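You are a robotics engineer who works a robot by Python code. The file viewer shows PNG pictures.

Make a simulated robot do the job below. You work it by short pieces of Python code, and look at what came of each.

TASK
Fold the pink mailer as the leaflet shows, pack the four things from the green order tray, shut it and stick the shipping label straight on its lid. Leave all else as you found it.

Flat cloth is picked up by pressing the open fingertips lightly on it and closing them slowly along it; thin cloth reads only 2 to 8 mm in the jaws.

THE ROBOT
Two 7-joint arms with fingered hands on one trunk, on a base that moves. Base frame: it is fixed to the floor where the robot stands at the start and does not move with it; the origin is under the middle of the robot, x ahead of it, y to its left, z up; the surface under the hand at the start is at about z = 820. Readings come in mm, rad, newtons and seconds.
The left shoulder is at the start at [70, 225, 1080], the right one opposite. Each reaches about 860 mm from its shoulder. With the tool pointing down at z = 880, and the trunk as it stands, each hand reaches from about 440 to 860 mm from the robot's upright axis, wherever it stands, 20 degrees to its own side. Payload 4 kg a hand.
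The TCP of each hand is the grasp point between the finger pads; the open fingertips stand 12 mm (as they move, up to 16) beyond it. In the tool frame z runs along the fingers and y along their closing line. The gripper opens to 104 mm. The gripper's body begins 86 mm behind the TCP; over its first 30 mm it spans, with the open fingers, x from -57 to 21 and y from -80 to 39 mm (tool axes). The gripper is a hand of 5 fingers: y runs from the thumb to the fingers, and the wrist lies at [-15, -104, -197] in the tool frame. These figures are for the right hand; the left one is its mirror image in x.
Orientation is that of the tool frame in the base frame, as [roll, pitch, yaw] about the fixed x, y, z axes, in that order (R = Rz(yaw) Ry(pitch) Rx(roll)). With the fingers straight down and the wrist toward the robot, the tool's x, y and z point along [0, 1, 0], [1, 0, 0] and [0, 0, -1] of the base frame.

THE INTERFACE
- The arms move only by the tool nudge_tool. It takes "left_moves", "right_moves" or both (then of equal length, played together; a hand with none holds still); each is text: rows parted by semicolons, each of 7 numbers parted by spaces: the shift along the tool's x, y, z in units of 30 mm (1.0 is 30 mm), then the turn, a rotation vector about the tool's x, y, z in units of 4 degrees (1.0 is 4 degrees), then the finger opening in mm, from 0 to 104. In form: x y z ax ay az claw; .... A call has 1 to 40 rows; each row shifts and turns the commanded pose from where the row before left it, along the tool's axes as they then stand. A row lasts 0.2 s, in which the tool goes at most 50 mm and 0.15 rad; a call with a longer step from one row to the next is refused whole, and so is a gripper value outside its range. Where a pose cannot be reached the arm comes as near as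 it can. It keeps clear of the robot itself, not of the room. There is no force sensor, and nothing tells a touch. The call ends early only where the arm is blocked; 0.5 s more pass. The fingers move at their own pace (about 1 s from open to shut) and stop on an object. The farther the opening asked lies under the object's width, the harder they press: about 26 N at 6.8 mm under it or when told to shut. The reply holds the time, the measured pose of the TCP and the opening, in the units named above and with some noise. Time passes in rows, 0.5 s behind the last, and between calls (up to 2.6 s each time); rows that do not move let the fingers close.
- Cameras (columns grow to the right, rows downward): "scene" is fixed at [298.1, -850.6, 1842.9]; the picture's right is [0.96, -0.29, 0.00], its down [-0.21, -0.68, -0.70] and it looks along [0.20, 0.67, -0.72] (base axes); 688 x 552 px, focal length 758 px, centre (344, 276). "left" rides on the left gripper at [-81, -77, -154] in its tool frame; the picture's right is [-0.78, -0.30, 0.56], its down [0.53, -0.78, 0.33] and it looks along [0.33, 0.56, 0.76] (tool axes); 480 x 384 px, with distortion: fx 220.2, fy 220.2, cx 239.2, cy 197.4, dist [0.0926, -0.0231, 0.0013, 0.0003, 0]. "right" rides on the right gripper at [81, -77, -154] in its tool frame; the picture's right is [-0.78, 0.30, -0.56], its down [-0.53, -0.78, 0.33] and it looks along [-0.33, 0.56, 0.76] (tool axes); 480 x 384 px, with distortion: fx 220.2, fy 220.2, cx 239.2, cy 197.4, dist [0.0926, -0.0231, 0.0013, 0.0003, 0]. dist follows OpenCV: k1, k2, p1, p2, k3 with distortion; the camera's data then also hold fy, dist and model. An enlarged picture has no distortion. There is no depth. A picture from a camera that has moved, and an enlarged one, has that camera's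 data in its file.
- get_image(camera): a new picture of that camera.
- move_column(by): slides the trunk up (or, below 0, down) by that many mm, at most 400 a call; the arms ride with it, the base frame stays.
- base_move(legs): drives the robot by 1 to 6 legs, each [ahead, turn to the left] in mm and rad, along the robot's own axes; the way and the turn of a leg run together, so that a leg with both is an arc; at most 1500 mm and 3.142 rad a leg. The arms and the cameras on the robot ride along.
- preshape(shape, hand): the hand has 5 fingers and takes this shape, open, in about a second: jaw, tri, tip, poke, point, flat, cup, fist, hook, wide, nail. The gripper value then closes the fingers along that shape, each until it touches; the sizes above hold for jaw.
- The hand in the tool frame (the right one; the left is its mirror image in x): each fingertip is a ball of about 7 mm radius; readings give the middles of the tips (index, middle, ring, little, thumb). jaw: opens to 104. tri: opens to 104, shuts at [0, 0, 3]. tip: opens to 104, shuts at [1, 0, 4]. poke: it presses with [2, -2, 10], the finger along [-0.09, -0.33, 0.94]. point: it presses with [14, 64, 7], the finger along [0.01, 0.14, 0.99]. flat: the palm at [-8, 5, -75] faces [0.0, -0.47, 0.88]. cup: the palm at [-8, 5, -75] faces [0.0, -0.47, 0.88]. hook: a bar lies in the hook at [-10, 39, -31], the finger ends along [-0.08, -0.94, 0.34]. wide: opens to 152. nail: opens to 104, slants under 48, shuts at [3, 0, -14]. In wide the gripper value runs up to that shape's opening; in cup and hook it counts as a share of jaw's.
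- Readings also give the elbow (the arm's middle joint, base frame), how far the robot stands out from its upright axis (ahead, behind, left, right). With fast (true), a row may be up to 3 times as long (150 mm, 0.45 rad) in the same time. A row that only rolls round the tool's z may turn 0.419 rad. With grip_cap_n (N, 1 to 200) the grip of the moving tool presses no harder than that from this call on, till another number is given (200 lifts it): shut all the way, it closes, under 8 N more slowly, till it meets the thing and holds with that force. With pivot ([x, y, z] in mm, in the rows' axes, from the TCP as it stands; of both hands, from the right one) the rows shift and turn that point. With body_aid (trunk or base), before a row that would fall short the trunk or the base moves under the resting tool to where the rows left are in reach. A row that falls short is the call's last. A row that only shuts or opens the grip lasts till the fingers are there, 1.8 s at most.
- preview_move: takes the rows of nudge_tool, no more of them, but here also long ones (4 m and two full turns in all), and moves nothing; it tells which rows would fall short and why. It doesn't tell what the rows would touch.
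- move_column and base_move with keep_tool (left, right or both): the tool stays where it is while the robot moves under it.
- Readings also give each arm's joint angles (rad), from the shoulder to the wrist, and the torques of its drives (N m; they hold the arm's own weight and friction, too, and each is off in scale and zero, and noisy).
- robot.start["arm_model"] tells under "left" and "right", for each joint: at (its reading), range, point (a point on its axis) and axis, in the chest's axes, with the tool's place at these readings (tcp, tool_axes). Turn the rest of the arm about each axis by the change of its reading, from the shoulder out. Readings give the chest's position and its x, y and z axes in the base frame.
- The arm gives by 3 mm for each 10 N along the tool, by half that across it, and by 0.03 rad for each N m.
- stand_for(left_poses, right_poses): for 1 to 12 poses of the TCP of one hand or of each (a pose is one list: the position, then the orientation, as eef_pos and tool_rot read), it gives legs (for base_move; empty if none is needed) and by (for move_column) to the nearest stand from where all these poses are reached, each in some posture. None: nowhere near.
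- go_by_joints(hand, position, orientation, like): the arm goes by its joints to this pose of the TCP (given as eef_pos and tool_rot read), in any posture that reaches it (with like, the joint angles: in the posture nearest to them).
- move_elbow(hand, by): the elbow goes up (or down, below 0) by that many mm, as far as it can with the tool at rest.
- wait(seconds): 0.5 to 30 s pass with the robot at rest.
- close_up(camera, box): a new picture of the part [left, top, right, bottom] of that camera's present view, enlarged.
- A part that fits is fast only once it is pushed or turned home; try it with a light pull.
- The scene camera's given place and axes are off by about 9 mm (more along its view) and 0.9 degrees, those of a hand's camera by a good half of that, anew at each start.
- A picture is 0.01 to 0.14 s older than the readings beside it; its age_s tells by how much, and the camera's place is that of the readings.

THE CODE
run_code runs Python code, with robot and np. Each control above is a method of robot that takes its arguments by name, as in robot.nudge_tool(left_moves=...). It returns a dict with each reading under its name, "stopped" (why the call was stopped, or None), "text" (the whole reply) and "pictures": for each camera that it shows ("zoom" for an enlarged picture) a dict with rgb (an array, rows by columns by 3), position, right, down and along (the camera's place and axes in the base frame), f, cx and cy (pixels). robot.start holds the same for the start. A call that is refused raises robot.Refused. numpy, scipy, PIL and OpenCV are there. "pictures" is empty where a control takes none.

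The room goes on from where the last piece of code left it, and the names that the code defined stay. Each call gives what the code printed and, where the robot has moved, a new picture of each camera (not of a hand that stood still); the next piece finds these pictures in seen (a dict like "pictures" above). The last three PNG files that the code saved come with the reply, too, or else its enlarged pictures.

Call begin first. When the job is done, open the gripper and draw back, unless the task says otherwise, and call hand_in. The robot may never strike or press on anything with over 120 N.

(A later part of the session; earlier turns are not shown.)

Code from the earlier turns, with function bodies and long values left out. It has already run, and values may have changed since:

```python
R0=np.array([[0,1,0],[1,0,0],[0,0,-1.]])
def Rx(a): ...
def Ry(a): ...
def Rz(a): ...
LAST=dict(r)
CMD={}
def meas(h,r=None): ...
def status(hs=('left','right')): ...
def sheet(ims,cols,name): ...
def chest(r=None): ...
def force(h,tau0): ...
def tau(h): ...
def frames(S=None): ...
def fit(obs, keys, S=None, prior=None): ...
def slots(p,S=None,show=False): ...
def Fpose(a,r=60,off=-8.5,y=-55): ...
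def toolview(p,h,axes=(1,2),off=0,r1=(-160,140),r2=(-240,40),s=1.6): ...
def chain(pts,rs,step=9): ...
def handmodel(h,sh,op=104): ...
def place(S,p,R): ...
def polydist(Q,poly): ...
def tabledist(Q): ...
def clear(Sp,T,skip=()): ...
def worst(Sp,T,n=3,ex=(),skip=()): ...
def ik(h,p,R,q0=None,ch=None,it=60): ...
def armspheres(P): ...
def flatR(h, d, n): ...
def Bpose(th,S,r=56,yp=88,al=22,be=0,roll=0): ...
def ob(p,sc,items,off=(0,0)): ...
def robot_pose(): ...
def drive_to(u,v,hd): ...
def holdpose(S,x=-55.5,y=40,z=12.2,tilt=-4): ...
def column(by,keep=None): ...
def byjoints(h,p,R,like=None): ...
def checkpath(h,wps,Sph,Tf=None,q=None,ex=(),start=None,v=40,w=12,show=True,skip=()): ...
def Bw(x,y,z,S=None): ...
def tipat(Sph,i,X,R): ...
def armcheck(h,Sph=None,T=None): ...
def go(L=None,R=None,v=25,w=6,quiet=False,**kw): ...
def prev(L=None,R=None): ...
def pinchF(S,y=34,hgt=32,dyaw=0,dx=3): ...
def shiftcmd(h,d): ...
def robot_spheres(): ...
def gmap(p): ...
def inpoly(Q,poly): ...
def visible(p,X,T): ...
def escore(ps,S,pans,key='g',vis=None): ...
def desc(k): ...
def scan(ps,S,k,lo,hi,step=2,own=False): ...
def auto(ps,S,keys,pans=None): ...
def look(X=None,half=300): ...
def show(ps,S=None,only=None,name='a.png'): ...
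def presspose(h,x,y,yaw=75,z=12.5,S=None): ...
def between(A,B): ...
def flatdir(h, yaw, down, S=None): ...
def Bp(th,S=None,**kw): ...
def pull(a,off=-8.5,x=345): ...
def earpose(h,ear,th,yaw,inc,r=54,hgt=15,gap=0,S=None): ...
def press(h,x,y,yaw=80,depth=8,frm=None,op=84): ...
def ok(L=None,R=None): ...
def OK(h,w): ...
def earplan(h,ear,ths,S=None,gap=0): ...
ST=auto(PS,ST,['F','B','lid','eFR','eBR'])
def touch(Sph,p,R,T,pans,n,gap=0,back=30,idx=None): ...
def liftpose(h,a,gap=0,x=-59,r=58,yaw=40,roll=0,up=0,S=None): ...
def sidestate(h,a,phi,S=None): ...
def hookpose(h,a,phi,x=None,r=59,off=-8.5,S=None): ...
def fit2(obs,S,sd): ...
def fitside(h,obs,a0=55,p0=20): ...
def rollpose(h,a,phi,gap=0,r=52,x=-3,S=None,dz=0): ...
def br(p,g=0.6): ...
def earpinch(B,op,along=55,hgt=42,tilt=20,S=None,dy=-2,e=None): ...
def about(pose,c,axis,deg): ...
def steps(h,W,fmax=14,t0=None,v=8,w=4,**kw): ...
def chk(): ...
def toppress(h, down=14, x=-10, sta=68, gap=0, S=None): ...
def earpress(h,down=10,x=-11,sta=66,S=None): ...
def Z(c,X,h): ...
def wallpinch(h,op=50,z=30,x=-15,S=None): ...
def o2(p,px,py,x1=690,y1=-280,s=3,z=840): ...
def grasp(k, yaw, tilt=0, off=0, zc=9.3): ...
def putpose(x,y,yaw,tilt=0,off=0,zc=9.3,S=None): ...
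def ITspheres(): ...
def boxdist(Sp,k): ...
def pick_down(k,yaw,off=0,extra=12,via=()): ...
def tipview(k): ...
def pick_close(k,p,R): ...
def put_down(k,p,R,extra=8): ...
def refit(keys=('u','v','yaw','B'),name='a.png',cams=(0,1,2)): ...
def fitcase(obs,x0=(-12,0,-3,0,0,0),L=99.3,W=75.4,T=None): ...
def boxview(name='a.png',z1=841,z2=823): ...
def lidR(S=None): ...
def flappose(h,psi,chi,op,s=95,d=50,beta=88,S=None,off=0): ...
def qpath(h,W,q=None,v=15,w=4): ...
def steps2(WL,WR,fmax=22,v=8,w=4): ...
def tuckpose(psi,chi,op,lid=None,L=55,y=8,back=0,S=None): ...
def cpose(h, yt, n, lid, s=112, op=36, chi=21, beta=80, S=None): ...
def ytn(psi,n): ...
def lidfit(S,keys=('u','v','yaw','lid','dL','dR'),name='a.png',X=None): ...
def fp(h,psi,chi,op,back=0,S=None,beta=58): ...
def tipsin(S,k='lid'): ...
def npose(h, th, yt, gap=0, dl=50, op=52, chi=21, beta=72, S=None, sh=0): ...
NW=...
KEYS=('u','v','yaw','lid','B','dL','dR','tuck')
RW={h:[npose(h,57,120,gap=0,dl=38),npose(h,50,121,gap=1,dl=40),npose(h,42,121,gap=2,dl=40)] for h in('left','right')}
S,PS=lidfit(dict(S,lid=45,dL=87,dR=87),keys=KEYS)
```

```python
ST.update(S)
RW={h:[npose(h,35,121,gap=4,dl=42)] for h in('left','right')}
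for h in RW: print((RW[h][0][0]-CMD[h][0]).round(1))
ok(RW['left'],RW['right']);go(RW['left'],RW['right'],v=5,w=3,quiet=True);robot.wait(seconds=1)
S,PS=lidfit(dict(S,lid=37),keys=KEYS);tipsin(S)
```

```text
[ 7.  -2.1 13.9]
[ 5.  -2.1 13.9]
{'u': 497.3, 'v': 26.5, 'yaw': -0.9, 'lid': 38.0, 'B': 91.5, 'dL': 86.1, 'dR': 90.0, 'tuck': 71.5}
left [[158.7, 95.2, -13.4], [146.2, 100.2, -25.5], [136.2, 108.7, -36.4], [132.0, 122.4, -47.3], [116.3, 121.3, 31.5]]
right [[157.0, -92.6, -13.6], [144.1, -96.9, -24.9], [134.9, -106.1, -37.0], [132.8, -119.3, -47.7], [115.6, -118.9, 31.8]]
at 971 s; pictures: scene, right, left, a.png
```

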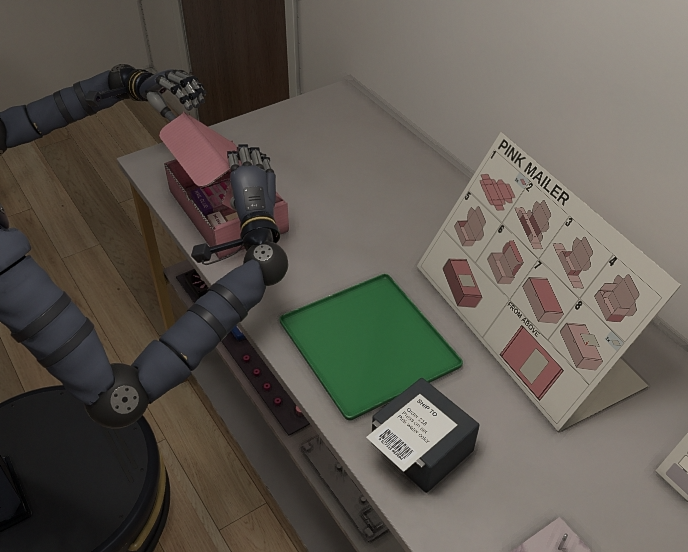

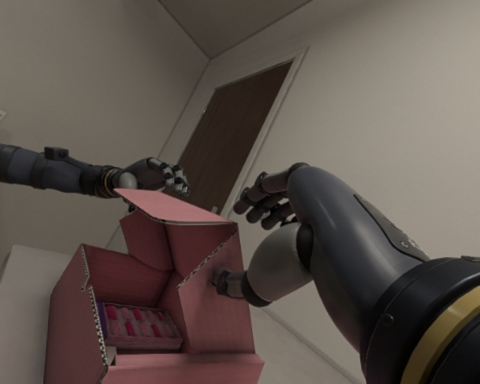

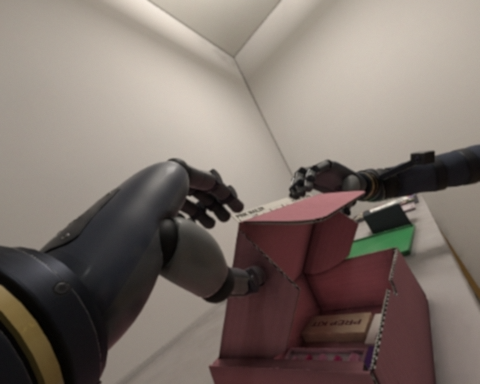

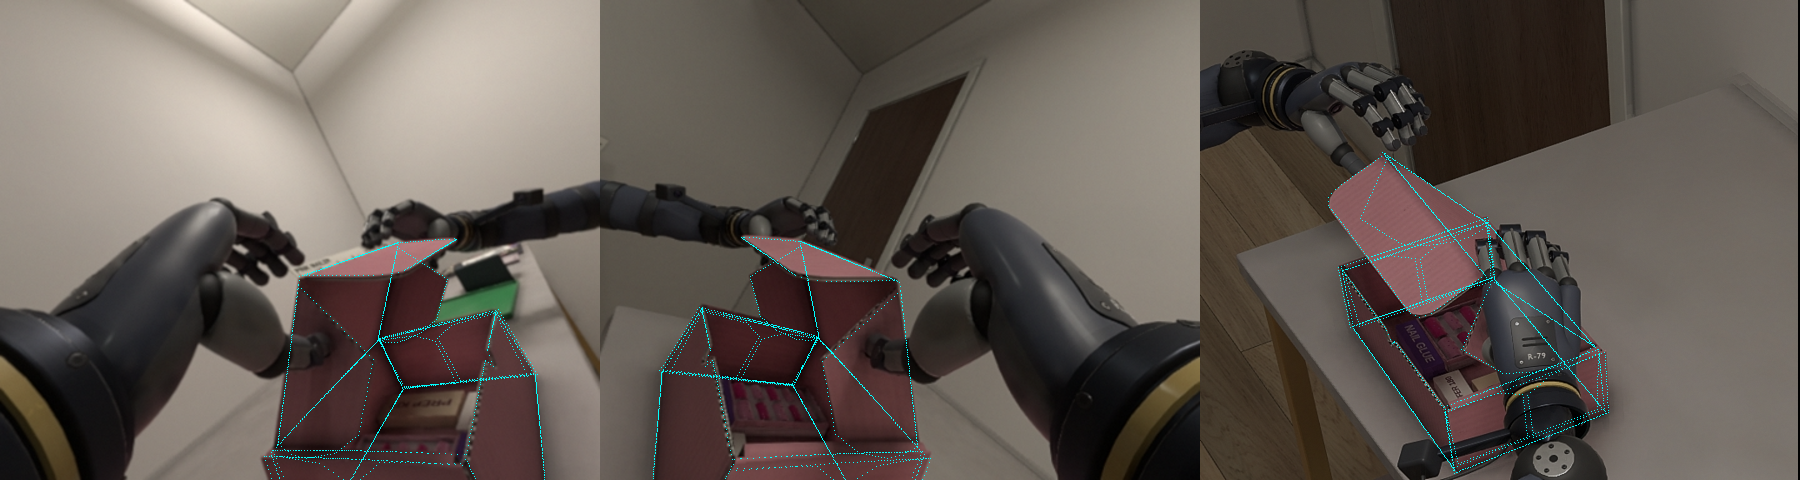

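```python
ST.update(S)
WL=[(CMD['left'][0]+[0,25,4],CMD['left'][1],52),(np.array([530,230,1030.]),cpose('left',200,30,25,beta=65)[1],52)]
WR=[(CMD['right'][0]+[0,-25,4],CMD['right'][1],52),(np.array([520,-170,1030.]),cpose('right',200,30,25,beta=65)[1],52)]
ok(WL,WR);go(WL,WR,v=14,w=5)
S,PS=lidfit(dict(S,dR=86),keys=KEYS+('F',));ST.update(S)
def lidpt(S,s,n,y=0): return (frames(S)['lid']@[148+s,y,n,1])[:3]
def tkpt(S,L,off,y=0): return (frames(S)['tuck']@[296+L,y,off,1])[:3]
def tpose(th,psi,L=38,op=44,y=0,yaw=0,roll=0,S=None,gf=0,gt=0,h='right'):
    # thumb tip on the tuck's outer face (L from the crease), finger tips on the lid
    S=dict(S or ST,tuck=psi);S['lid']=th+90-S['B'];T=frames(S);Hm=handmodel(h,'jaw',op)
    X=tkpt(S,L,-8.3-gt,y);best=None
    for chi in np.arange(-30,90,0.25):
        R=Rz(S['yaw'])@Ry(-chi)@Rz(yaw)@Rx(roll)@R0;p=X-R@Hm[4,:3]
        n=((place(Hm[:4],p,R)[:,:3]-T['lid'][:3,3])@T['lid'][:3,2]).max()
        if n<=-8.3-gf: return (p,R,op),chi,T
def bstop(x,z=48,y=0,lean=14,yaw=0,op=104,S=None):
    S=S or ST;Hm=handmodel('left','jaw',op)
    R=Rz(S['yaw'])@Rz(yaw)@Ry(lean)@Rz(-90)@R0
    X=(frames(S)['base']@[x,y,z,1])[:3]
    return (X-R@(Hm[0,:3]+Hm[4,:3])/2,R,op)
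b=bstop(76+8.3+3,yaw=-2.5);Sp=place(handmodel('left','jaw',104),*b[:2]);T=frames()
print(b[0].round(1),((Sp[:5,:3]-T['base'][:3,3])@T['base'][:3,:3]).round(1).tolist(),worst(Sp,T,4))
cp,cR=chest()
for du in(0,-40,-80):
    ch=(cp+[du,0,0],cR)
    for lean in(14,5):
        b=bstop(87,lean=lean,yaw=-2.5);q,e,m,P=ik('left',b[0],b[1],ch=ch);print('L',du,lean,q.round(2),round(e,1),round(m,2))
    for yaw in(0,25):
      q=None
      for th,ps in((40,71),(50,80),(59,108),(70,106)):
        x,chi,T=tpose(th,ps,yaw=yaw);q,e,m,P=ik('right',x[0],x[1],q,ch=ch);Sp=place(handmodel('right','jaw',44),*x[:2])
        print(' R',du,yaw,th,ps,chi,x[0].round(0),q.round(2),round(e,1),round(m,2),worst(Sp,T,3) if du==0 else '')
```

```text
left pos [ 529.7  228.7 1030. ] err [-0.3 -1.3 -0. ] ang 0.2 open 51.6 jaw q [ 0.68  0.86 -0.51  1.5   2.19 -0.96 -0.31]
right pos [ 519.9 -172.5 1030. ] err [-0.1 -2.5 -0. ] ang 0.3 open 51.7 jaw q [ 0.66  1.   -0.58  1.58  2.33 -0.85 -0.36]
{'u': 497.1, 'v': 28.8, 'yaw': -0.7, 'lid': 42.7, 'B': 88.7, 'dL': 85.5, 'dR': 89.2, 'tuck': 67.3, 'F': 90.5}
[588.1  27.2 872. ] [[81.6, -59.1, 48.0], [98.1, -59.8, 43.9], [115.5, -61.5, 43.7], [134.7, -61.4, 58.5], [93.0, 59.1, 48.0]] [(-3.8, 'B', 0), (-0.5, 'lid', 29), (38.0, 'table', 2), (40.0, 'base', 0)]
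L 0 14 [ 1.37 -0.2  -1.2   0.03  1.84 -1.52 -1.4 ] 17.9 0.0
L 0 5 [ 1.3   0.03 -1.25  0.55  1.8  -1.33 -1.23] 0.0 0.43
 R 0 0 40 71 -3.25 [ 471.   29. 1002.] [ 1.46  0.37 -1.38  1.89  0.93 -1.7   1.44] 0.0 0.31 [(-0.0, 'tuck', 4), (0.1, 'lid', 0), (60.1, 'dR', 3)]
 R 0 0 50 80 10.75 [455.  29. 979.] [ 1.4   0.38 -1.5   2.09  0.6  -1.74  1.61] 0.0 0.27 [(-0.0, 'tuck', 4), (0.1, 'lid', 0), (59.8, 'dR', 3)]
 R 0 0 59 108 24.0 [457.  29. 949.] [ 1.18  0.38 -1.53  2.15  0.13 -1.79  1.57] 0.0 0.22 [(0.0, 'tuck', 4), (0.1, 'lid', 0), (34.8, 'F', 4)]
 R 0 0 70 106 35.25 [447.  29. 926.] [ 0.83  0.37 -1.44  2.15 -0.39 -1.74  1.39] 0.0 0.27 [(0.0, 'tuck', 4), (0.1, 'lid', 1), (8.0, 'F', 4)]
 R 0 25 40 71 7.25 [ 468.   42. 1007.] [ 1.32  0.45 -1.26  2.03  0.75 -1.51  1.02] 0.0 0.48 [(-0.0, 'tuck', 4), (0.1, 'lid', 0), (70.0, 'dL', 0)]
 R 0 25 50 80 23.0 [451.  42. 983.] [ 1.17  0.46 -1.36  2.22  0.29 -1.55  1.1 ] 0.0 0.3 [(0.0, 'lid', 0), (-0.0, 'tuck', 4), (69.4, 'F', 4)]
 R 0 25 59 108 39.25 [451.  42. 953.] [ 0.98  0.47 -1.5   2.23 -0.25 -1.5   1.11] 0.0 0.28 [(0.0, 'lid', 0), (0.0, 'tuck', 4), (34.8, 'F', 4)]
 R 0 25 70 106 50.75 [440.  42. 929.] [ 0.83  0.48 -1.59  2.18 -0.65 -1.44  1.15] 0.0 0.34 [(0.0, 'tuck', 4), (0.1, 'lid', 0), (8.0, 'F', 4)]
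L -40 14 [ 1.38 -0.19 -1.15  0.03  1.78 -1.52 -1.41] 56.2 0.0
L -40 5 [ 1.38 -0.19 -1.18  0.03  1.79 -1.41 -1.49] 26.0 0.0
 R -40 0 40 71 -3.25 [ 471.   29. 1002.] [ 1.41  0.34 -1.3   1.75  0.87 -1.67  1.3 ] 0.0 0.33 
 R -40 0 50 80 10.75 [455.  29. 979.] [ 1.31  0.37 -1.38  1.96  0.54 -1.69  1.44] 0.0 0.32 
 R -40 0 59 108 24.0 [457.  29. 949.] [ 1.13  0.38 -1.43  2.03  0.11 -1.68  1.46] 0.0 0.33 
 R -40 0 70 106 35.25 [447.  29. 926.] [ 0.96  0.38 -1.49  2.05 -0.27 -1.66  1.48] 0.0 0.34 
 R -40 25 40 71 7.25 [ 468.   42. 1007.] [ 1.33  0.43 -1.26  1.89  0.77 -1.43  0.93] 0.0 0.58 
 R -40 25 50 80 23.0 [451.  42. 983.] [ 1.19  0.46 -1.34  2.09  0.33 -1.44  1.04] 0.0 0.42 
 R -40 25 59 108 39.25 [451.  42. 953.] [ 1.01  0.48 -1.46  2.12 -0.19 -1.38  1.1 ] 0.0 0.39 
 R -40 25 70 106 50.75 [440.  42. 929.] [ 0.87  0.48 -1.54  2.08 -0.59 -1.34  1.18] 0.0 0.43 
L -80 14 [ 1.38 -0.18 -1.14  0.03  1.76 -1.52 -1.41] 95.0 0.0
L -80 5 [ 1.38 -0.19 -1.14  0.03  1.75 -1.41 -1.5 ] 65.4 0.0
 R -80 0 40 71 -3.25 [ 471.   29. 1002.] [ 1.4   0.3  -1.27  1.59  0.85 -1.61  1.19] 0.0 0.39 
 R -80 0 50 80 10.75 [455.  29. 979.] [ 1.28  0.35 -1.32  1.82  0.51 -1.61  1.33] 0.0 0.39 
 R -80 0 59 108 24.0 [457.  29. 949.] [ 1.14  0.37 -1.39  1.9   0.13 -1.57  1.41] 0.0 0.44 
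 R -80 0 70 106 35.25 [447.  29. 926.] [ 1.    0.38 -1.47  1.93 -0.22 -1.55  1.49] 0.0 0.45 
 R -80 25 40 71 7.25 [ 468.   42. 1007.] [ 1.35  0.4  -1.26  1.74  0.8  -1.35  0.85] 0.0 0.66 
 R -80 25 50 80 23.0 [451.  42. 983.] [ 1.21  0.45 -1.33  1.96  0.36 -1.33  0.99] 0.0 0.55 
 R -80 25 59 108 39.25 [451.  42. 953.] [ 1.04  0.47 -1.42  2.   -0.15 -1.27  1.1 ] 0.0 0.51 
 R -80 25 70 106 50.75 [440.  42. 929.] [ 0.91  0.47 -1.5   1.97 -0.54 -1.24  1.2 ] 0.0 0.54
at 974 s; pictures: scene, right, left, a.png
```

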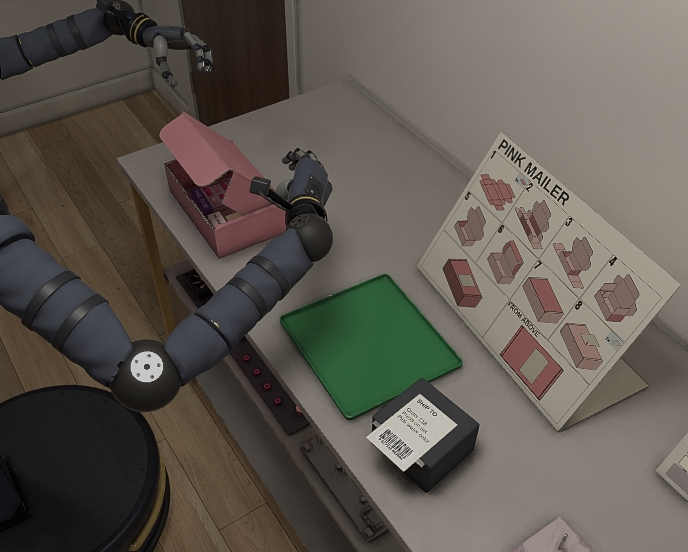

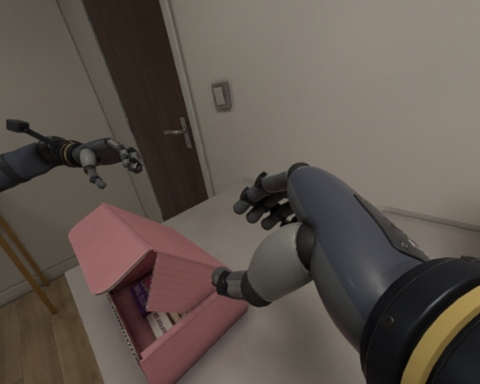

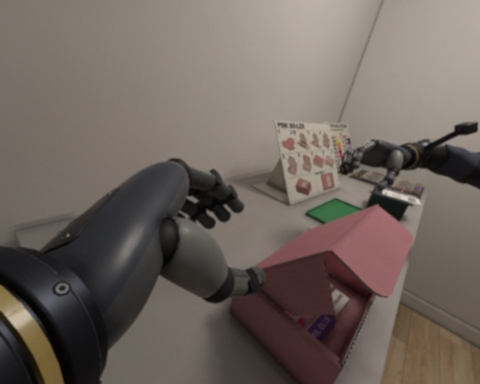

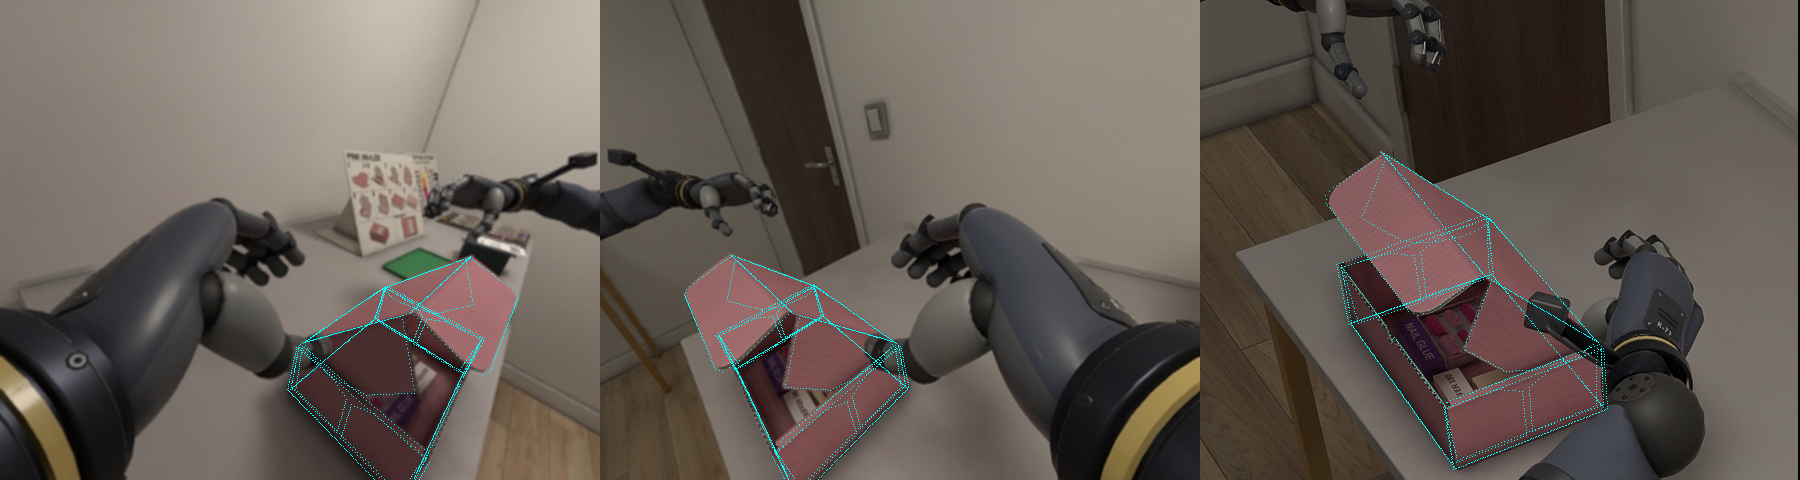

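```python
ST['tuck']=70;ST['F']=90
def bstop(gap=0,z=48,y=0,lean=4,beta=0,op=104,S=None):
    S=S or ST;Hm=handmodel('left','jaw',op);T=frames(S)
    for yaw in np.arange(-15,15,0.1):
        R=Rz(S['yaw'])@Rz(yaw)@Ry(lean)@Rx(-beta)@Rz(-90)@R0
        d=R@(Hm[0,:3]-Hm[4,:3])
        if d@T['base'][:3,0]>=0: break
    X=(T['base']@[76+z/np.tan(np.radians(S['B']))+8.3+gap,y,z,1])[:3]
    return (X-R@(Hm[0,:3]+Hm[4,:3])/2,R,op)
T=frames()
for lean,beta,op in((4,0,104),(8,8,90),(8,14,80),(10,18,70)):
    b=bstop(lean=lean,beta=beta,op=op,y=0,z=42);Sp=place(handmodel('left','jaw',op),*b[:2])
    q,e,m,P=ik('left',b[0],b[1])
    print(lean,beta,op,b[0].round(1),((Sp[:5,:3]-T['base'][:3,3])@T['base'][:3,:3]).round(0).tolist(),worst(Sp,T,3),worst(Sp,T,2,ex=(0,4)),q.round(2),round(e,1))
    for yaw in(12,25):
        g=[]
        for th,ps in((40,71),(50,80),(59,108),(70,106)):
            x,chi,T2=tpose(th,ps,yaw=yaw,y=-20);g.append(between(Sp,place(handmodel('right','jaw',44),*x[:2])))
        print('   ',yaw,g)
```

```text
4 0 104 [585.6  27.5 866.6] [[85.0, -59.0, 41.0], [102.0, -58.0, 40.0], [120.0, -59.0, 43.0], [136.0, -57.0, 61.0], [85.0, 59.0, 43.0]] [(-6.3, 'B', 62), (-6.3, 'lid', 62), (24.0, 'tuck', 9)] [(-6.3, 'B', 62), (-6.3, 'lid', 62)] [ 1.27  0.12 -1.26  0.72  1.77 -1.23 -1.07] 0.0
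    12 [42.8, 51.8, 63.8, 86.9]
    25 [35.2, 47.1, 60.2, 81.9]
8 8 90 [585.8  27.9 866.4] [[85.0, -52.0, 49.0], [102.0, -51.0, 47.0], [120.0, -51.0, 48.0], [137.0, -47.0, 64.0], [85.0, 52.0, 35.0]] [(-4.5, 'B', 59), (-4.5, 'lid', 59), (26.1, 'tuck', 9)] [(-4.5, 'B', 59), (-4.5, 'lid', 59)] [ 1.25  0.1  -1.24  0.6   1.94 -1.26 -1.21] 0.0
    12 [69.9, 78.9, 85.7, 98.3]
    25 [62.5, 73.2, 83.1, 101.5]
8 14 80 [585.8  28.3 866.4] [[85.0, -46.0, 53.0], [102.0, -45.0, 51.0], [120.0, -45.0, 52.0], [137.0, -39.0, 67.0], [85.0, 46.0, 31.0]] [(-6.3, 'B', 58), (-6.2, 'lid', 58), (18.2, 'dL', 9)] [(-6.3, 'B', 58), (-6.2, 'lid', 58)] [ 1.22  0.14 -1.23  0.61  2.04 -1.23 -1.28] 0.0
    12 [81.5, 90.6, 86.5, 98.4]
    25 [78.0, 87.4, 94.5, 107.1]
10 18 70 [585.9  28.4 866.2] [[85.0, -40.0, 55.0], [102.0, -40.0, 52.0], [119.0, -39.0, 53.0], [137.0, -33.0, 66.0], [85.0, 40.0, 29.0]] [(-5.1, 'B', 56), (-4.2, 'lid', 56), (21.6, 'dL', 9)] [(-5.1, 'B', 56), (-4.2, 'lid', 56)] [ 1.22  0.11 -1.21  0.5   2.12 -1.28 -1.35] 0.0
    12 [85.0, 93.7, 89.8, 100.9]
    25 [89.6, 98.6, 97.9, 110.5]
at 974 s; pictures: none, as the robot has not moved
```

```python
def bstop(gap=0,z=54,y=0,lean=5,beta=2,op=104,S=None):
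    S=S or ST;Hm=handmodel('left','jaw',op);T=frames(S);best=None
    for yaw in np.arange(-8,12,0.25):
        R=Rz(S['yaw'])@Rz(yaw)@Ry(lean)@Rx(-beta)@Rz(-90)@R0
        X=(T['base']@[100,y,z,1])[:3];p=X-R@(Hm[0,:3]+Hm[4,:3])/2
        (p,_),i=touch(Hm,p,R,T,['B'],-T['base'][:3,0],back=0)
        d=clear(place(Hm,p,R),T)['B'];e=abs(d[Hm[:,1]<-30].min()-d[Hm[:,1]>30].min())
        if best is None or e<best[0]: best=(e,p+T['base'][:3,0]*gap,R,yaw)
    return (best[1],best[2],op)
b=bstop(gap=0.5);Sp=place(handmodel('left','jaw',104),*b[:2]);T=frames()
print(b[0].round(1),((Sp[:5,:3]-T['base'][:3,3])@T['base'][:3,:3]).round(0).tolist(),worst(Sp,T,3))
WLb=[(np.array([560,200,1040.]),Rx(-25)@b[1],90),(b[0]+[10,70,110],Rx(-8)@b[1],104),(b[0]+[12,0,55],b[1],104),(b[0]+[10,0,0],b[1],104),b]
checkpath('left',WLb,lambda o:handmodel('left','jaw',o))
th0=ST['lid']+ST['B']-90
TP=lambda th,ps,**k: tpose(th,ps,**dict(dict(yaw=14,y=-15),**k))[0]
x0=TP(th0,70,gf=5,gt=5,op=50)
WRb=[(np.array([480,-140,1090.]),Rx(30)@x0[1],50),(x0[0]+[-15,-20,55],x0[1],50),x0]
checkpath('right',WRb,lambda o:handmodel('right','jaw',o))
print(prev(L=WLb));print(prev(R=WRb))
```

```text
[589.   27.5 878.6] [[88.0, -59.0, 56.0], [104.0, -59.0, 54.0], [122.0, -59.0, 57.0], [138.0, -57.0, 74.0], [90.0, 59.0, 52.0]] [(0.5, 'B', 63), (0.5, 'lid', 63), (36.9, 'tuck', 9)]
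0 q [ 1.32  0.64 -1.08  1.    2.31 -1.46 -1.23] err 0.0 marg 0.50 (87.3, 'dL', 0) (241.3, 'table', 16)
1 q [ 1.43  0.31 -1.27  0.78  2.07 -1.38 -1.15] err 0.0 marg 0.58 (64.8, 'dL', 4) (162.6, 'lid', 17)
2 q [ 1.4   0.08 -1.32  0.61  1.92 -1.32 -1.11] err 0.0 marg 0.48 (33.2, 'lid', 4) (93.6, 'lid', 17)
3 q [ 1.32  0.04 -1.3   0.53  1.89 -1.27 -1.2 ] err 0.0 marg 0.45 (10.5, 'B', 63) (53.9, 'lid', 17)
4 q [ 1.3   0.1  -1.31  0.66  1.87 -1.25 -1.13] err 0.0 marg 0.50 (0.5, 'B', 63) (53.9, 'lid', 17)
0 q [ 1.32  1.16 -1.07  2.04  1.48 -0.97  0.83] err 0.0 marg 0.48 (87.5, 'lid', 4) (263.2, 'table', 18)
1 q [ 1.49  0.5  -1.22  2.03  1.03 -1.66  1.18] err 0.0 marg 0.34 (43.5, 'lid', 0) (214.8, 'tuck', 17)
2 q [ 1.37  0.45 -1.28  1.97  0.88 -1.6   1.17] err 0.0 marg 0.37 (5.0, 'lid', 0) (162.8, 'tuck', 18)
every row is in reach
every row is in reach
at 974 s; pictures: scene
```

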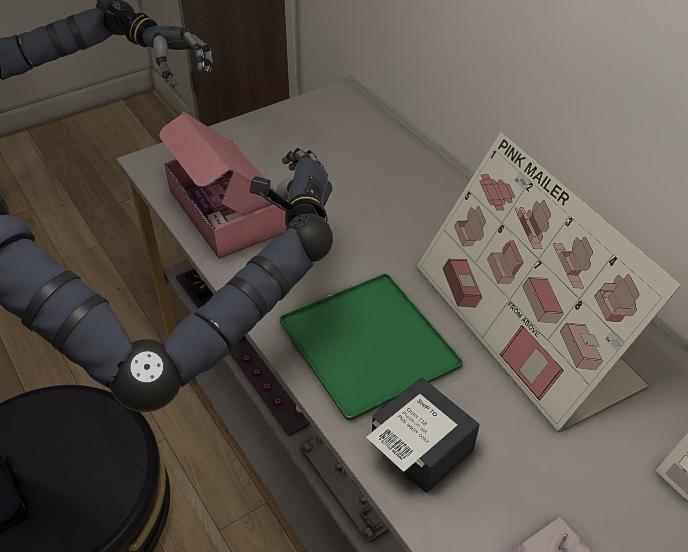

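```python
go(L=WLb[:4],v=18,w=5,quiet=True);go(L=WLb[4:],v=4)
go(R=WRb[:2],v=18,w=5,quiet=True);go(R=WRb[2:],v=10)
tL0=tau('left');tR0=tau('right')
S,PS=lidfit(ST,keys=('u','v','yaw','lid','B','tuck'));tipsin(S)
print(chest()[0])
```

```text
left pos [589.6  27.6 878.2] err [ 0.6  0.1 -0.4] ang 0.2 open 98.3 jaw q [ 1.22  0.07 -1.03  0.67  1.6  -1.34 -1.11]
right pos [ 468.8   21.1 1006. ] err [ 0.7 -0.9  0.7] ang 0.2 open 50.9 jaw q [ 1.41  0.47 -1.34  1.98  0.9  -1.56  1.21]
{'u': 496.7, 'v': 28.1, 'yaw': -0.5, 'lid': 43.0, 'B': 88.6, 'tuck': 69.8}
left [[-19.1, -55.6, 3.4], [-31.2, -58.1, -8.7], [-40.8, -58.9, -23.4], [-38.3, -54.8, -49.5], [-23.4, 59.2, 2.9]]
right [[130.7, 6.6, -15.1], [127.6, -10.9, -18.6], [128.2, -27.3, -25.2], [133.5, -38.9, -36.7], [173.2, -14.9, 29.9]]
[ -44.063   32.262 1186.   ]
at 988 s; pictures: scene, right, left, a.png
```

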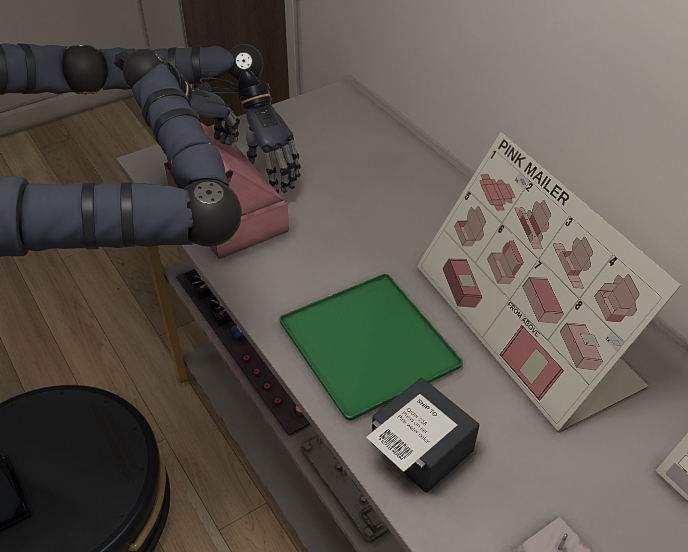

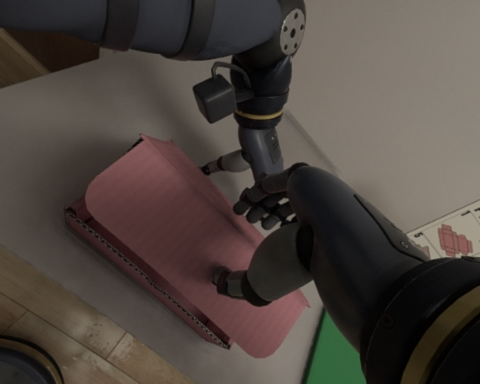

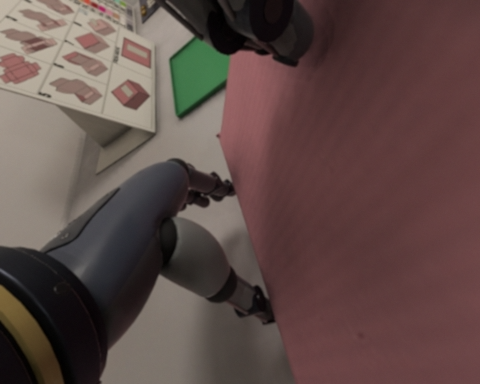

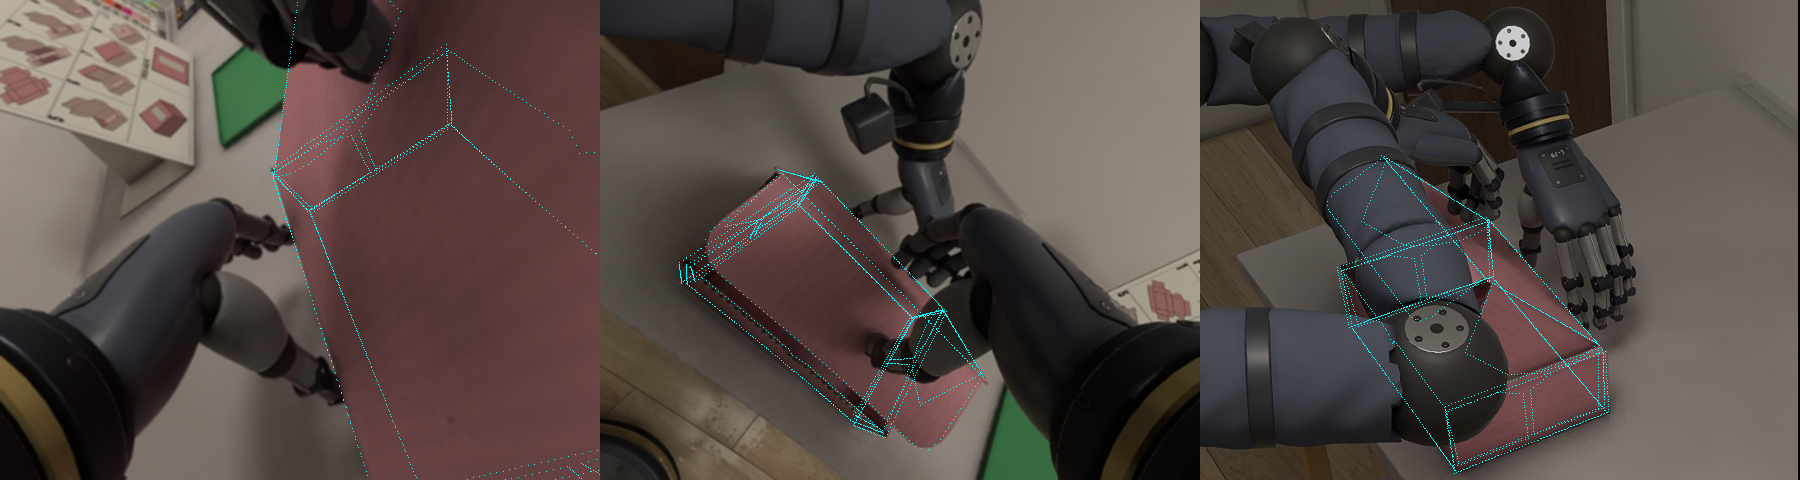

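```python
ST.update(S)
Sg=dict(ST,u=ST['u']+2)
TW=[TP(th0+1,71,S=Sg,op=46),TP(48,78,S=Sg),TP(53,88,S=Sg),TP(56,98,S=Sg),TP(57,108,S=Sg)]
ok(R=TW)
for x in TW:
    go(R=[x],v=6,w=3,quiet=True);print((meas('right')[0]-CMD['right'][0]).round(1),force('right',tR0).round(1),LAST['right_opening'],'| L',(meas('left')[0]-CMD['left'][0]).round(1),force('left',tL0).round(1))
S,PS=lidfit(dict(Sg,lid=57+90-Sg['B'],tuck=103),keys=('u','v','yaw','lid','B','tuck'));tipsin(S)
def tiprel(S):
    T=frames(S);X=tkpt(S,68,-1.25);Fp=(T['F']@[-148,0,1.25,1])[:3];print('tuck tip minus wall top inner edge (u,z):',(X-Fp)[[0,2]].round(1))
tiprel(S)
```

```text
[ 2.  -0.   0.3] [ 1.2  1.  -0.4] 45.5 | L [ 0.8  0.2 -0.1] [0.2 0.7 0.4]
[-0.2 -0.1  2.1] [0.6 0.9 1.3] 45.0 | L [0.6 0.  0. ] [0.1 0.4 0.2]
[ 0.5 -0.4  0.7] [0.3 1.3 2.8] 45.2 | L [ 0.4 -0.7  0.3] [-0.   1.1  1.1]
[ 0.3 -1.2  2. ] [1.1 2.1 2.8] 44.7 | L [ 0.5 -0.7  0.3] [0.8 0.6 0.1]
[ 0.  -1.   1.7] [0.4 2.1 2.8] 44.2 | L [ 0.7 -0.9  0.4] [1.3 0.6 0.5]
{'u': 501.5, 'v': 29.7, 'yaw': -1.0, 'lid': 57.0, 'B': 89.4, 'tuck': 104.8}
left [[-15.1, -60.1, 8.4], [-29.7, -59.8, 0.9], [-42.7, -60.4, -10.8], [-46.9, -56.2, -36.7], [-17.9, 58.2, 10.5]]
right [[117.5, 2.2, -6.9], [115.1, -14.4, -11.2], [116.8, -30.3, -16.6], [124.4, -44.0, -27.7], [145.9, -18.8, 40.8]]
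tuck tip minus wall top inner edge (u,z): [ 5.1 17.8]
at 993 s; pictures: scene, right, a.png
```

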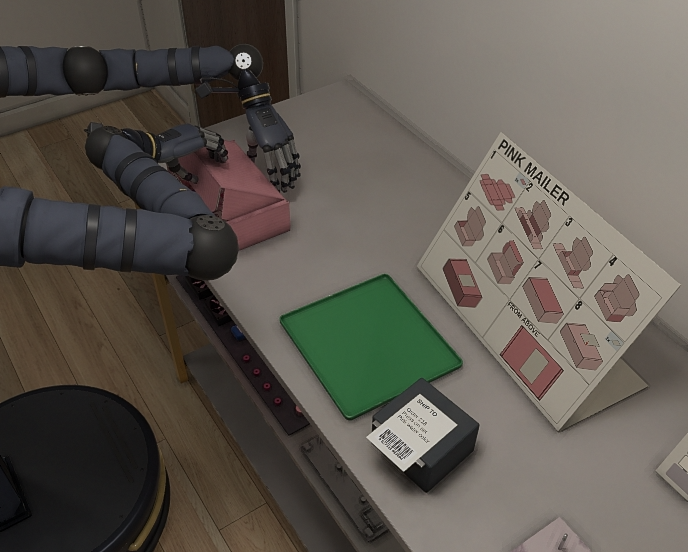

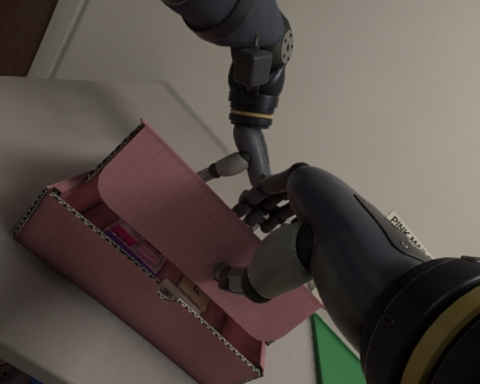

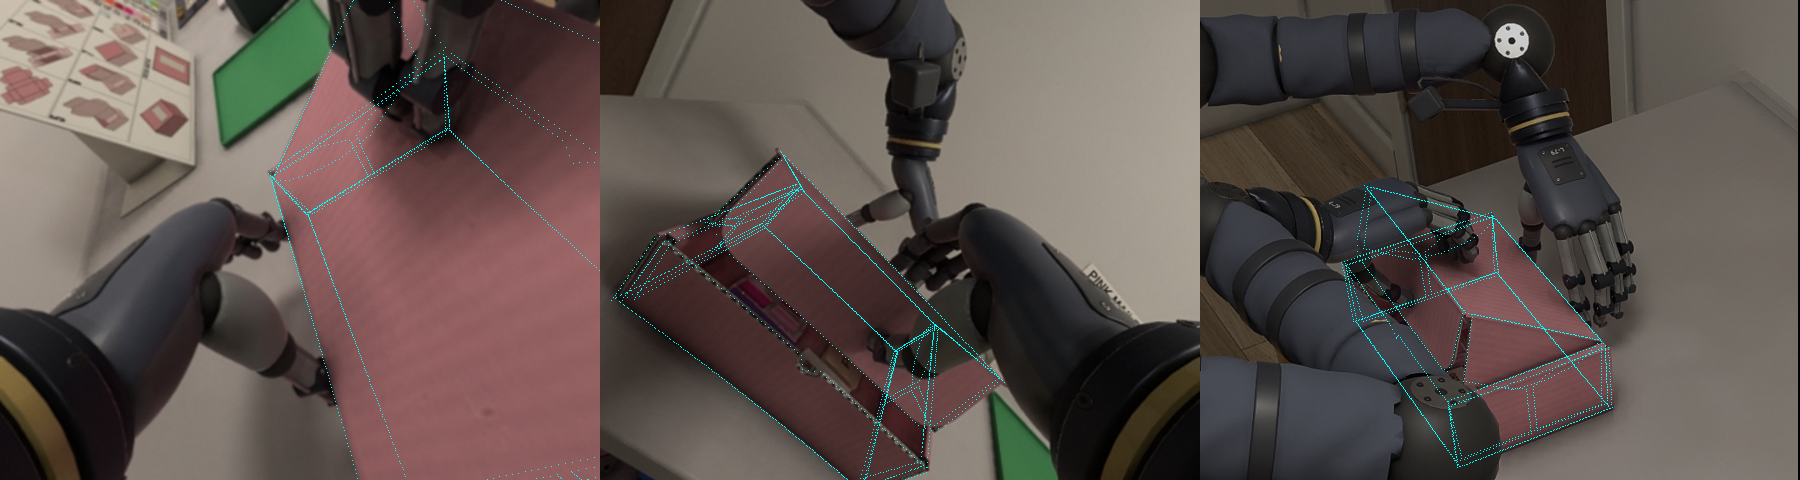

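```python
ST.update(S);Sg=dict(ST)
TW=[TP(58,111,S=Sg,L=37),TP(62,111,S=Sg,L=37),TP(66,110,S=Sg,L=37),TP(69,108,S=Sg,L=37)]
ok(R=TW)
for x in TW:
    go(R=[x],v=5,w=3,quiet=True);f=force('right',tR0);print((meas('right')[0]-CMD['right'][0]).round(1),f.round(1),LAST['right_opening'],'| L',(meas('left')[0]-CMD['left'][0]).round(1),force('left',tL0).round(1))
    if np.linalg.norm(f)>14: break
S,PS=lidfit(dict(Sg,lid=69+90-Sg['B'],tuck=107),keys=('u','v','yaw','lid','B','tuck'));tipsin(S);tiprel(S)
sheet([Z('right',Bw(-76,60,70),70),Z('right',Bw(-76,-60,70),70),Z('scene',Bw(-60,-110,80),70)],3,'b.png')
```

```text
[-0.7 -0.3  1.5] [0.1 1.2 1.9] 42.8 | L [ 0.9 -0.7  0.4] [2.2 0.2 0.1]
[-0.5 -0.9  0.2] [0.9 1.4 2. ] 43.6 | L [ 0.5 -0.9  0.4] [2.7 0.8 0.9]
[ 0.6 -0.7  2. ] [5.  2.7 1. ] 44.3 | L [ 0.7  0.4 -0.4] [2.8 0.9 0.1]
[-0.7 -1.5  1.9] [4.8 1.1 0. ] 42.8 | L [ 0.7  0.3 -0.5] [2.5 1.3 0.4]
{'u': 501.3, 'v': 31.2, 'yaw': -1.5, 'lid': 68.8, 'B': 88.9, 'tuck': 103.0}
left [[-12.3, -60.7, 11.4], [-29.3, -59.1, 7.6], [-44.4, -59.6, -1.3], [-53.5, -55.2, -25.9], [-13.8, 53.7, 15.5]]
right [[116.4, 2.0, -7.2], [113.4, -14.7, -10.7], [114.9, -30.5, -16.2], [122.3, -44.3, -27.5], [145.5, -18.4, 41.1]]
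tuck tip minus wall top inner edge (u,z): [  3.  -10.9]
at 1001 s; pictures: scene, right, left, a.png, b.png
```

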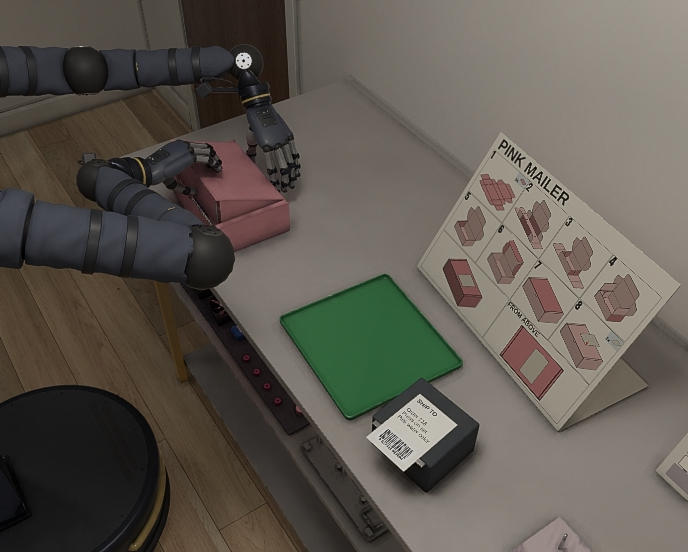

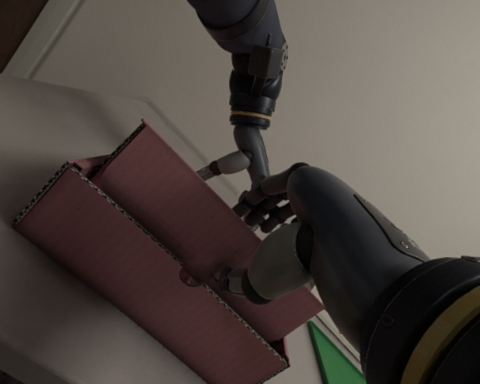

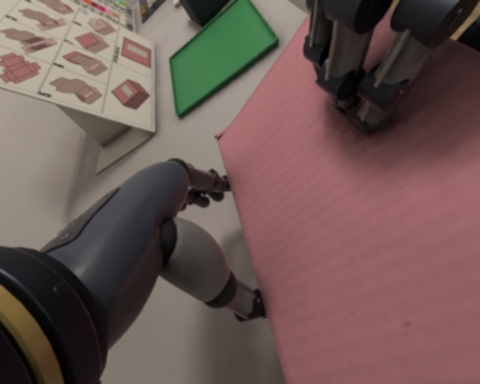

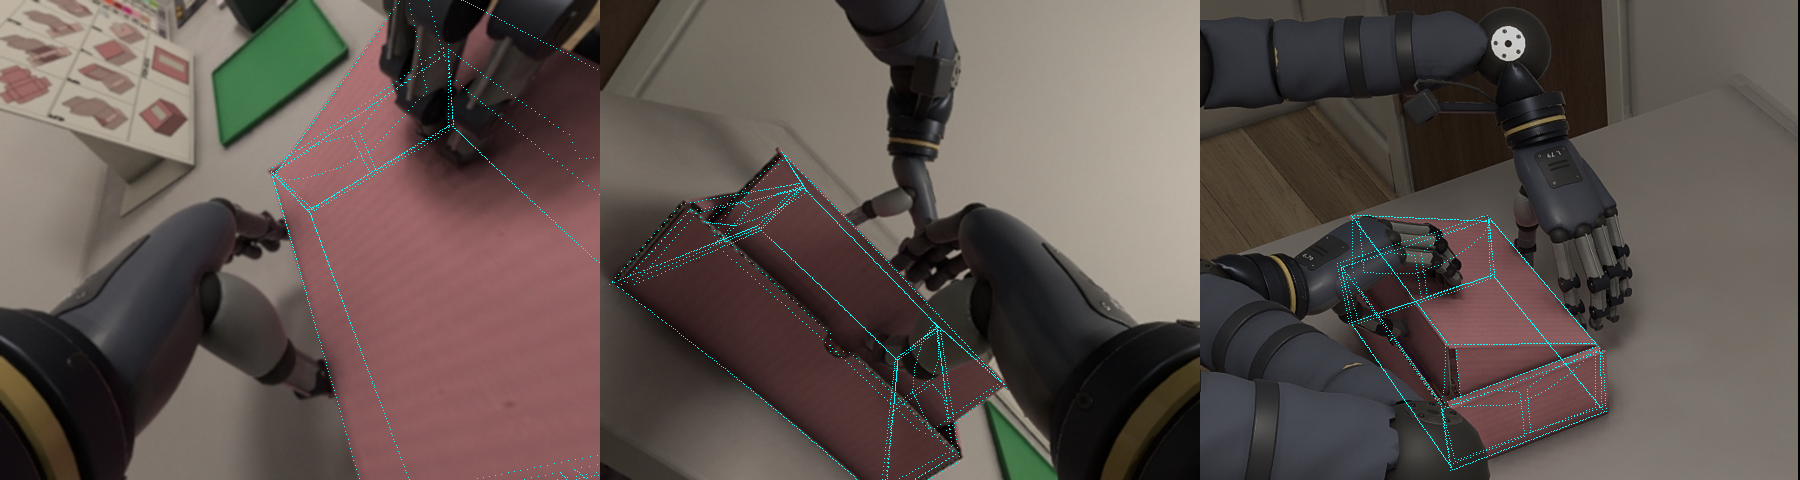

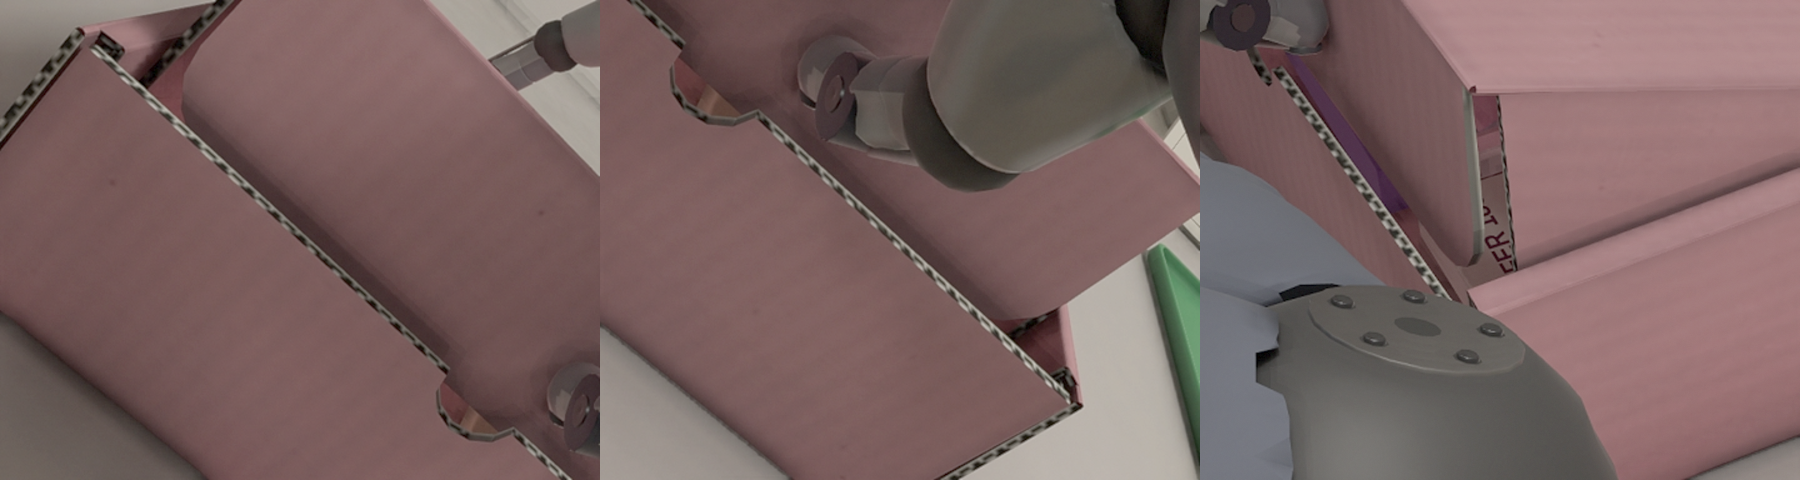

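```python
ST.update(S);Sg=dict(ST,u=ST['u']+1)
def fpose(th,chi,s=117,op=44,y=2,g=0,yaw=14,S=None):
    S=dict(S or ST);S['lid']=th+90-S['B'];Hm=handmodel('right','jaw',op)
    R=Rz(S['yaw'])@Ry(-chi)@Rz(yaw)@R0;T=frames(S);p=lidpt(S,s,-8.3-g,y)-R@Hm[0,:3]
    return (p,R,op)
x1,chi1,_=tpose(71.5,107,L=34,yaw=14,y=-18,S=Sg);print(chi1,(x1[0]-CMD['right'][0]).round(1))
FW=[x1,fpose(72.5,32,s=115,op=50,S=Sg),fpose(76,22,s=115,op=54,S=Sg),fpose(81,18,s=116,op=54,S=Sg),fpose(86,16,s=117,op=54,S=Sg),fpose(89,16,s=117,op=54,S=Sg)]
for x,th,ps in zip(FW,(71.5,72.5,76,81,86,89),(107,101,99,94,90,88)):
    print(x[0].round(1),worst(place(handmodel('right','jaw',x[2]),*x[:2]),frames(dict(Sg,lid=th+90-Sg['B'],tuck=ps)),3))
ok(R=FW)
for x in FW:
    go(R=[x],v=5,w=3,quiet=True);f=force('right',tR0);print((meas('right')[0]-CMD['right'][0]).round(1),f.round(1),LAST['right_opening'],'| L',(meas('left')[0]-CMD['left'][0]).round(1),force('left',tL0).round(1))
    if np.linalg.norm(f)>16: print('force');break
S,PS=lidfit(dict(Sg,lid=88+90-Sg['B'],tuck=89),keys=('u','v','yaw','lid','B'));tipsin(S)
```

```text
34.5 [ 1.  -1.1 -4.3]
[452.   21.6 925. ] [(0.0, 'lid', 0), (-0.0, 'tuck', 4), (5.4, 'F', 4)]
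[445.   21.1 923.8] [(-0.0, 'lid', 0), (4.7, 'F', 4), (6.5, 'tuck', 4)]
[439.1  20.8 921.4] [(0.0, 'lid', 0), (13.1, 'F', 4), (16.4, 'tuck', 4)]
[434.9  20.9 914. ] [(-0.0, 'lid', 0), (15.2, 'F', 4), (19.6, 'tuck', 4)]
[431.8  21.  905.2] [(0.0, 'lid', 0), (17.3, 'F', 4), (21.9, 'tuck', 29)]
[431.1  21.  899.1] [(0.0, 'lid', 0), (18.0, 'F', 4), (22.5, 'tuck', 29)]
[1.4 0.4 2. ] [2.3 1.9 1.2] 44.3 | L [ 0.3  0.3 -0.7] [ 2.8  1.5 -0.1]
[-0.5 -0.5  1.6] [6.8 1.1 1.4] 49.7 | L [0.6 0.  0.3] [0.7 0.3 0.4]
[-0.5  0.1  1.4] [7.1 2.2 2. ] 53.6 | L [0.5 0.  0.4] [-0.1 -0.   0.1]
[1.4 0.6 1.8] [6.6 1.6 1.2] 53.5 | L [0.6 0.1 0.4] [-0.3  0.5  0.1]
[0.6 0.4 2.1] [6.1 1.6 0.8] 53.6 | L [0.6 0.1 0.5] [-0.2  0.5  0.3]
[1.1 0.1 2.3] [5.2 2.  2.5] 52.9 | L [0.4 0.3 0.5] [-0.4  0.3  0.3]
{'u': 497.6, 'v': 30.6, 'yaw': -1.1, 'lid': 90.6, 'B': 88.9}
left [[-10.2, -55.2, 16.0], [-27.3, -59.4, 16.9], [-44.6, -59.9, 14.2], [-62.3, -55.7, -5.2], [-12.1, 58.2, 18.7]]
right [[113.1, 3.1, -12.3], [107.6, -13.5, -13.7], [104.6, -29.4, -17.7], [102.8, -43.4, -31.1], [174.5, -19.2, 5.7]]
at 1009 s; pictures: scene, right, left, a.png
```

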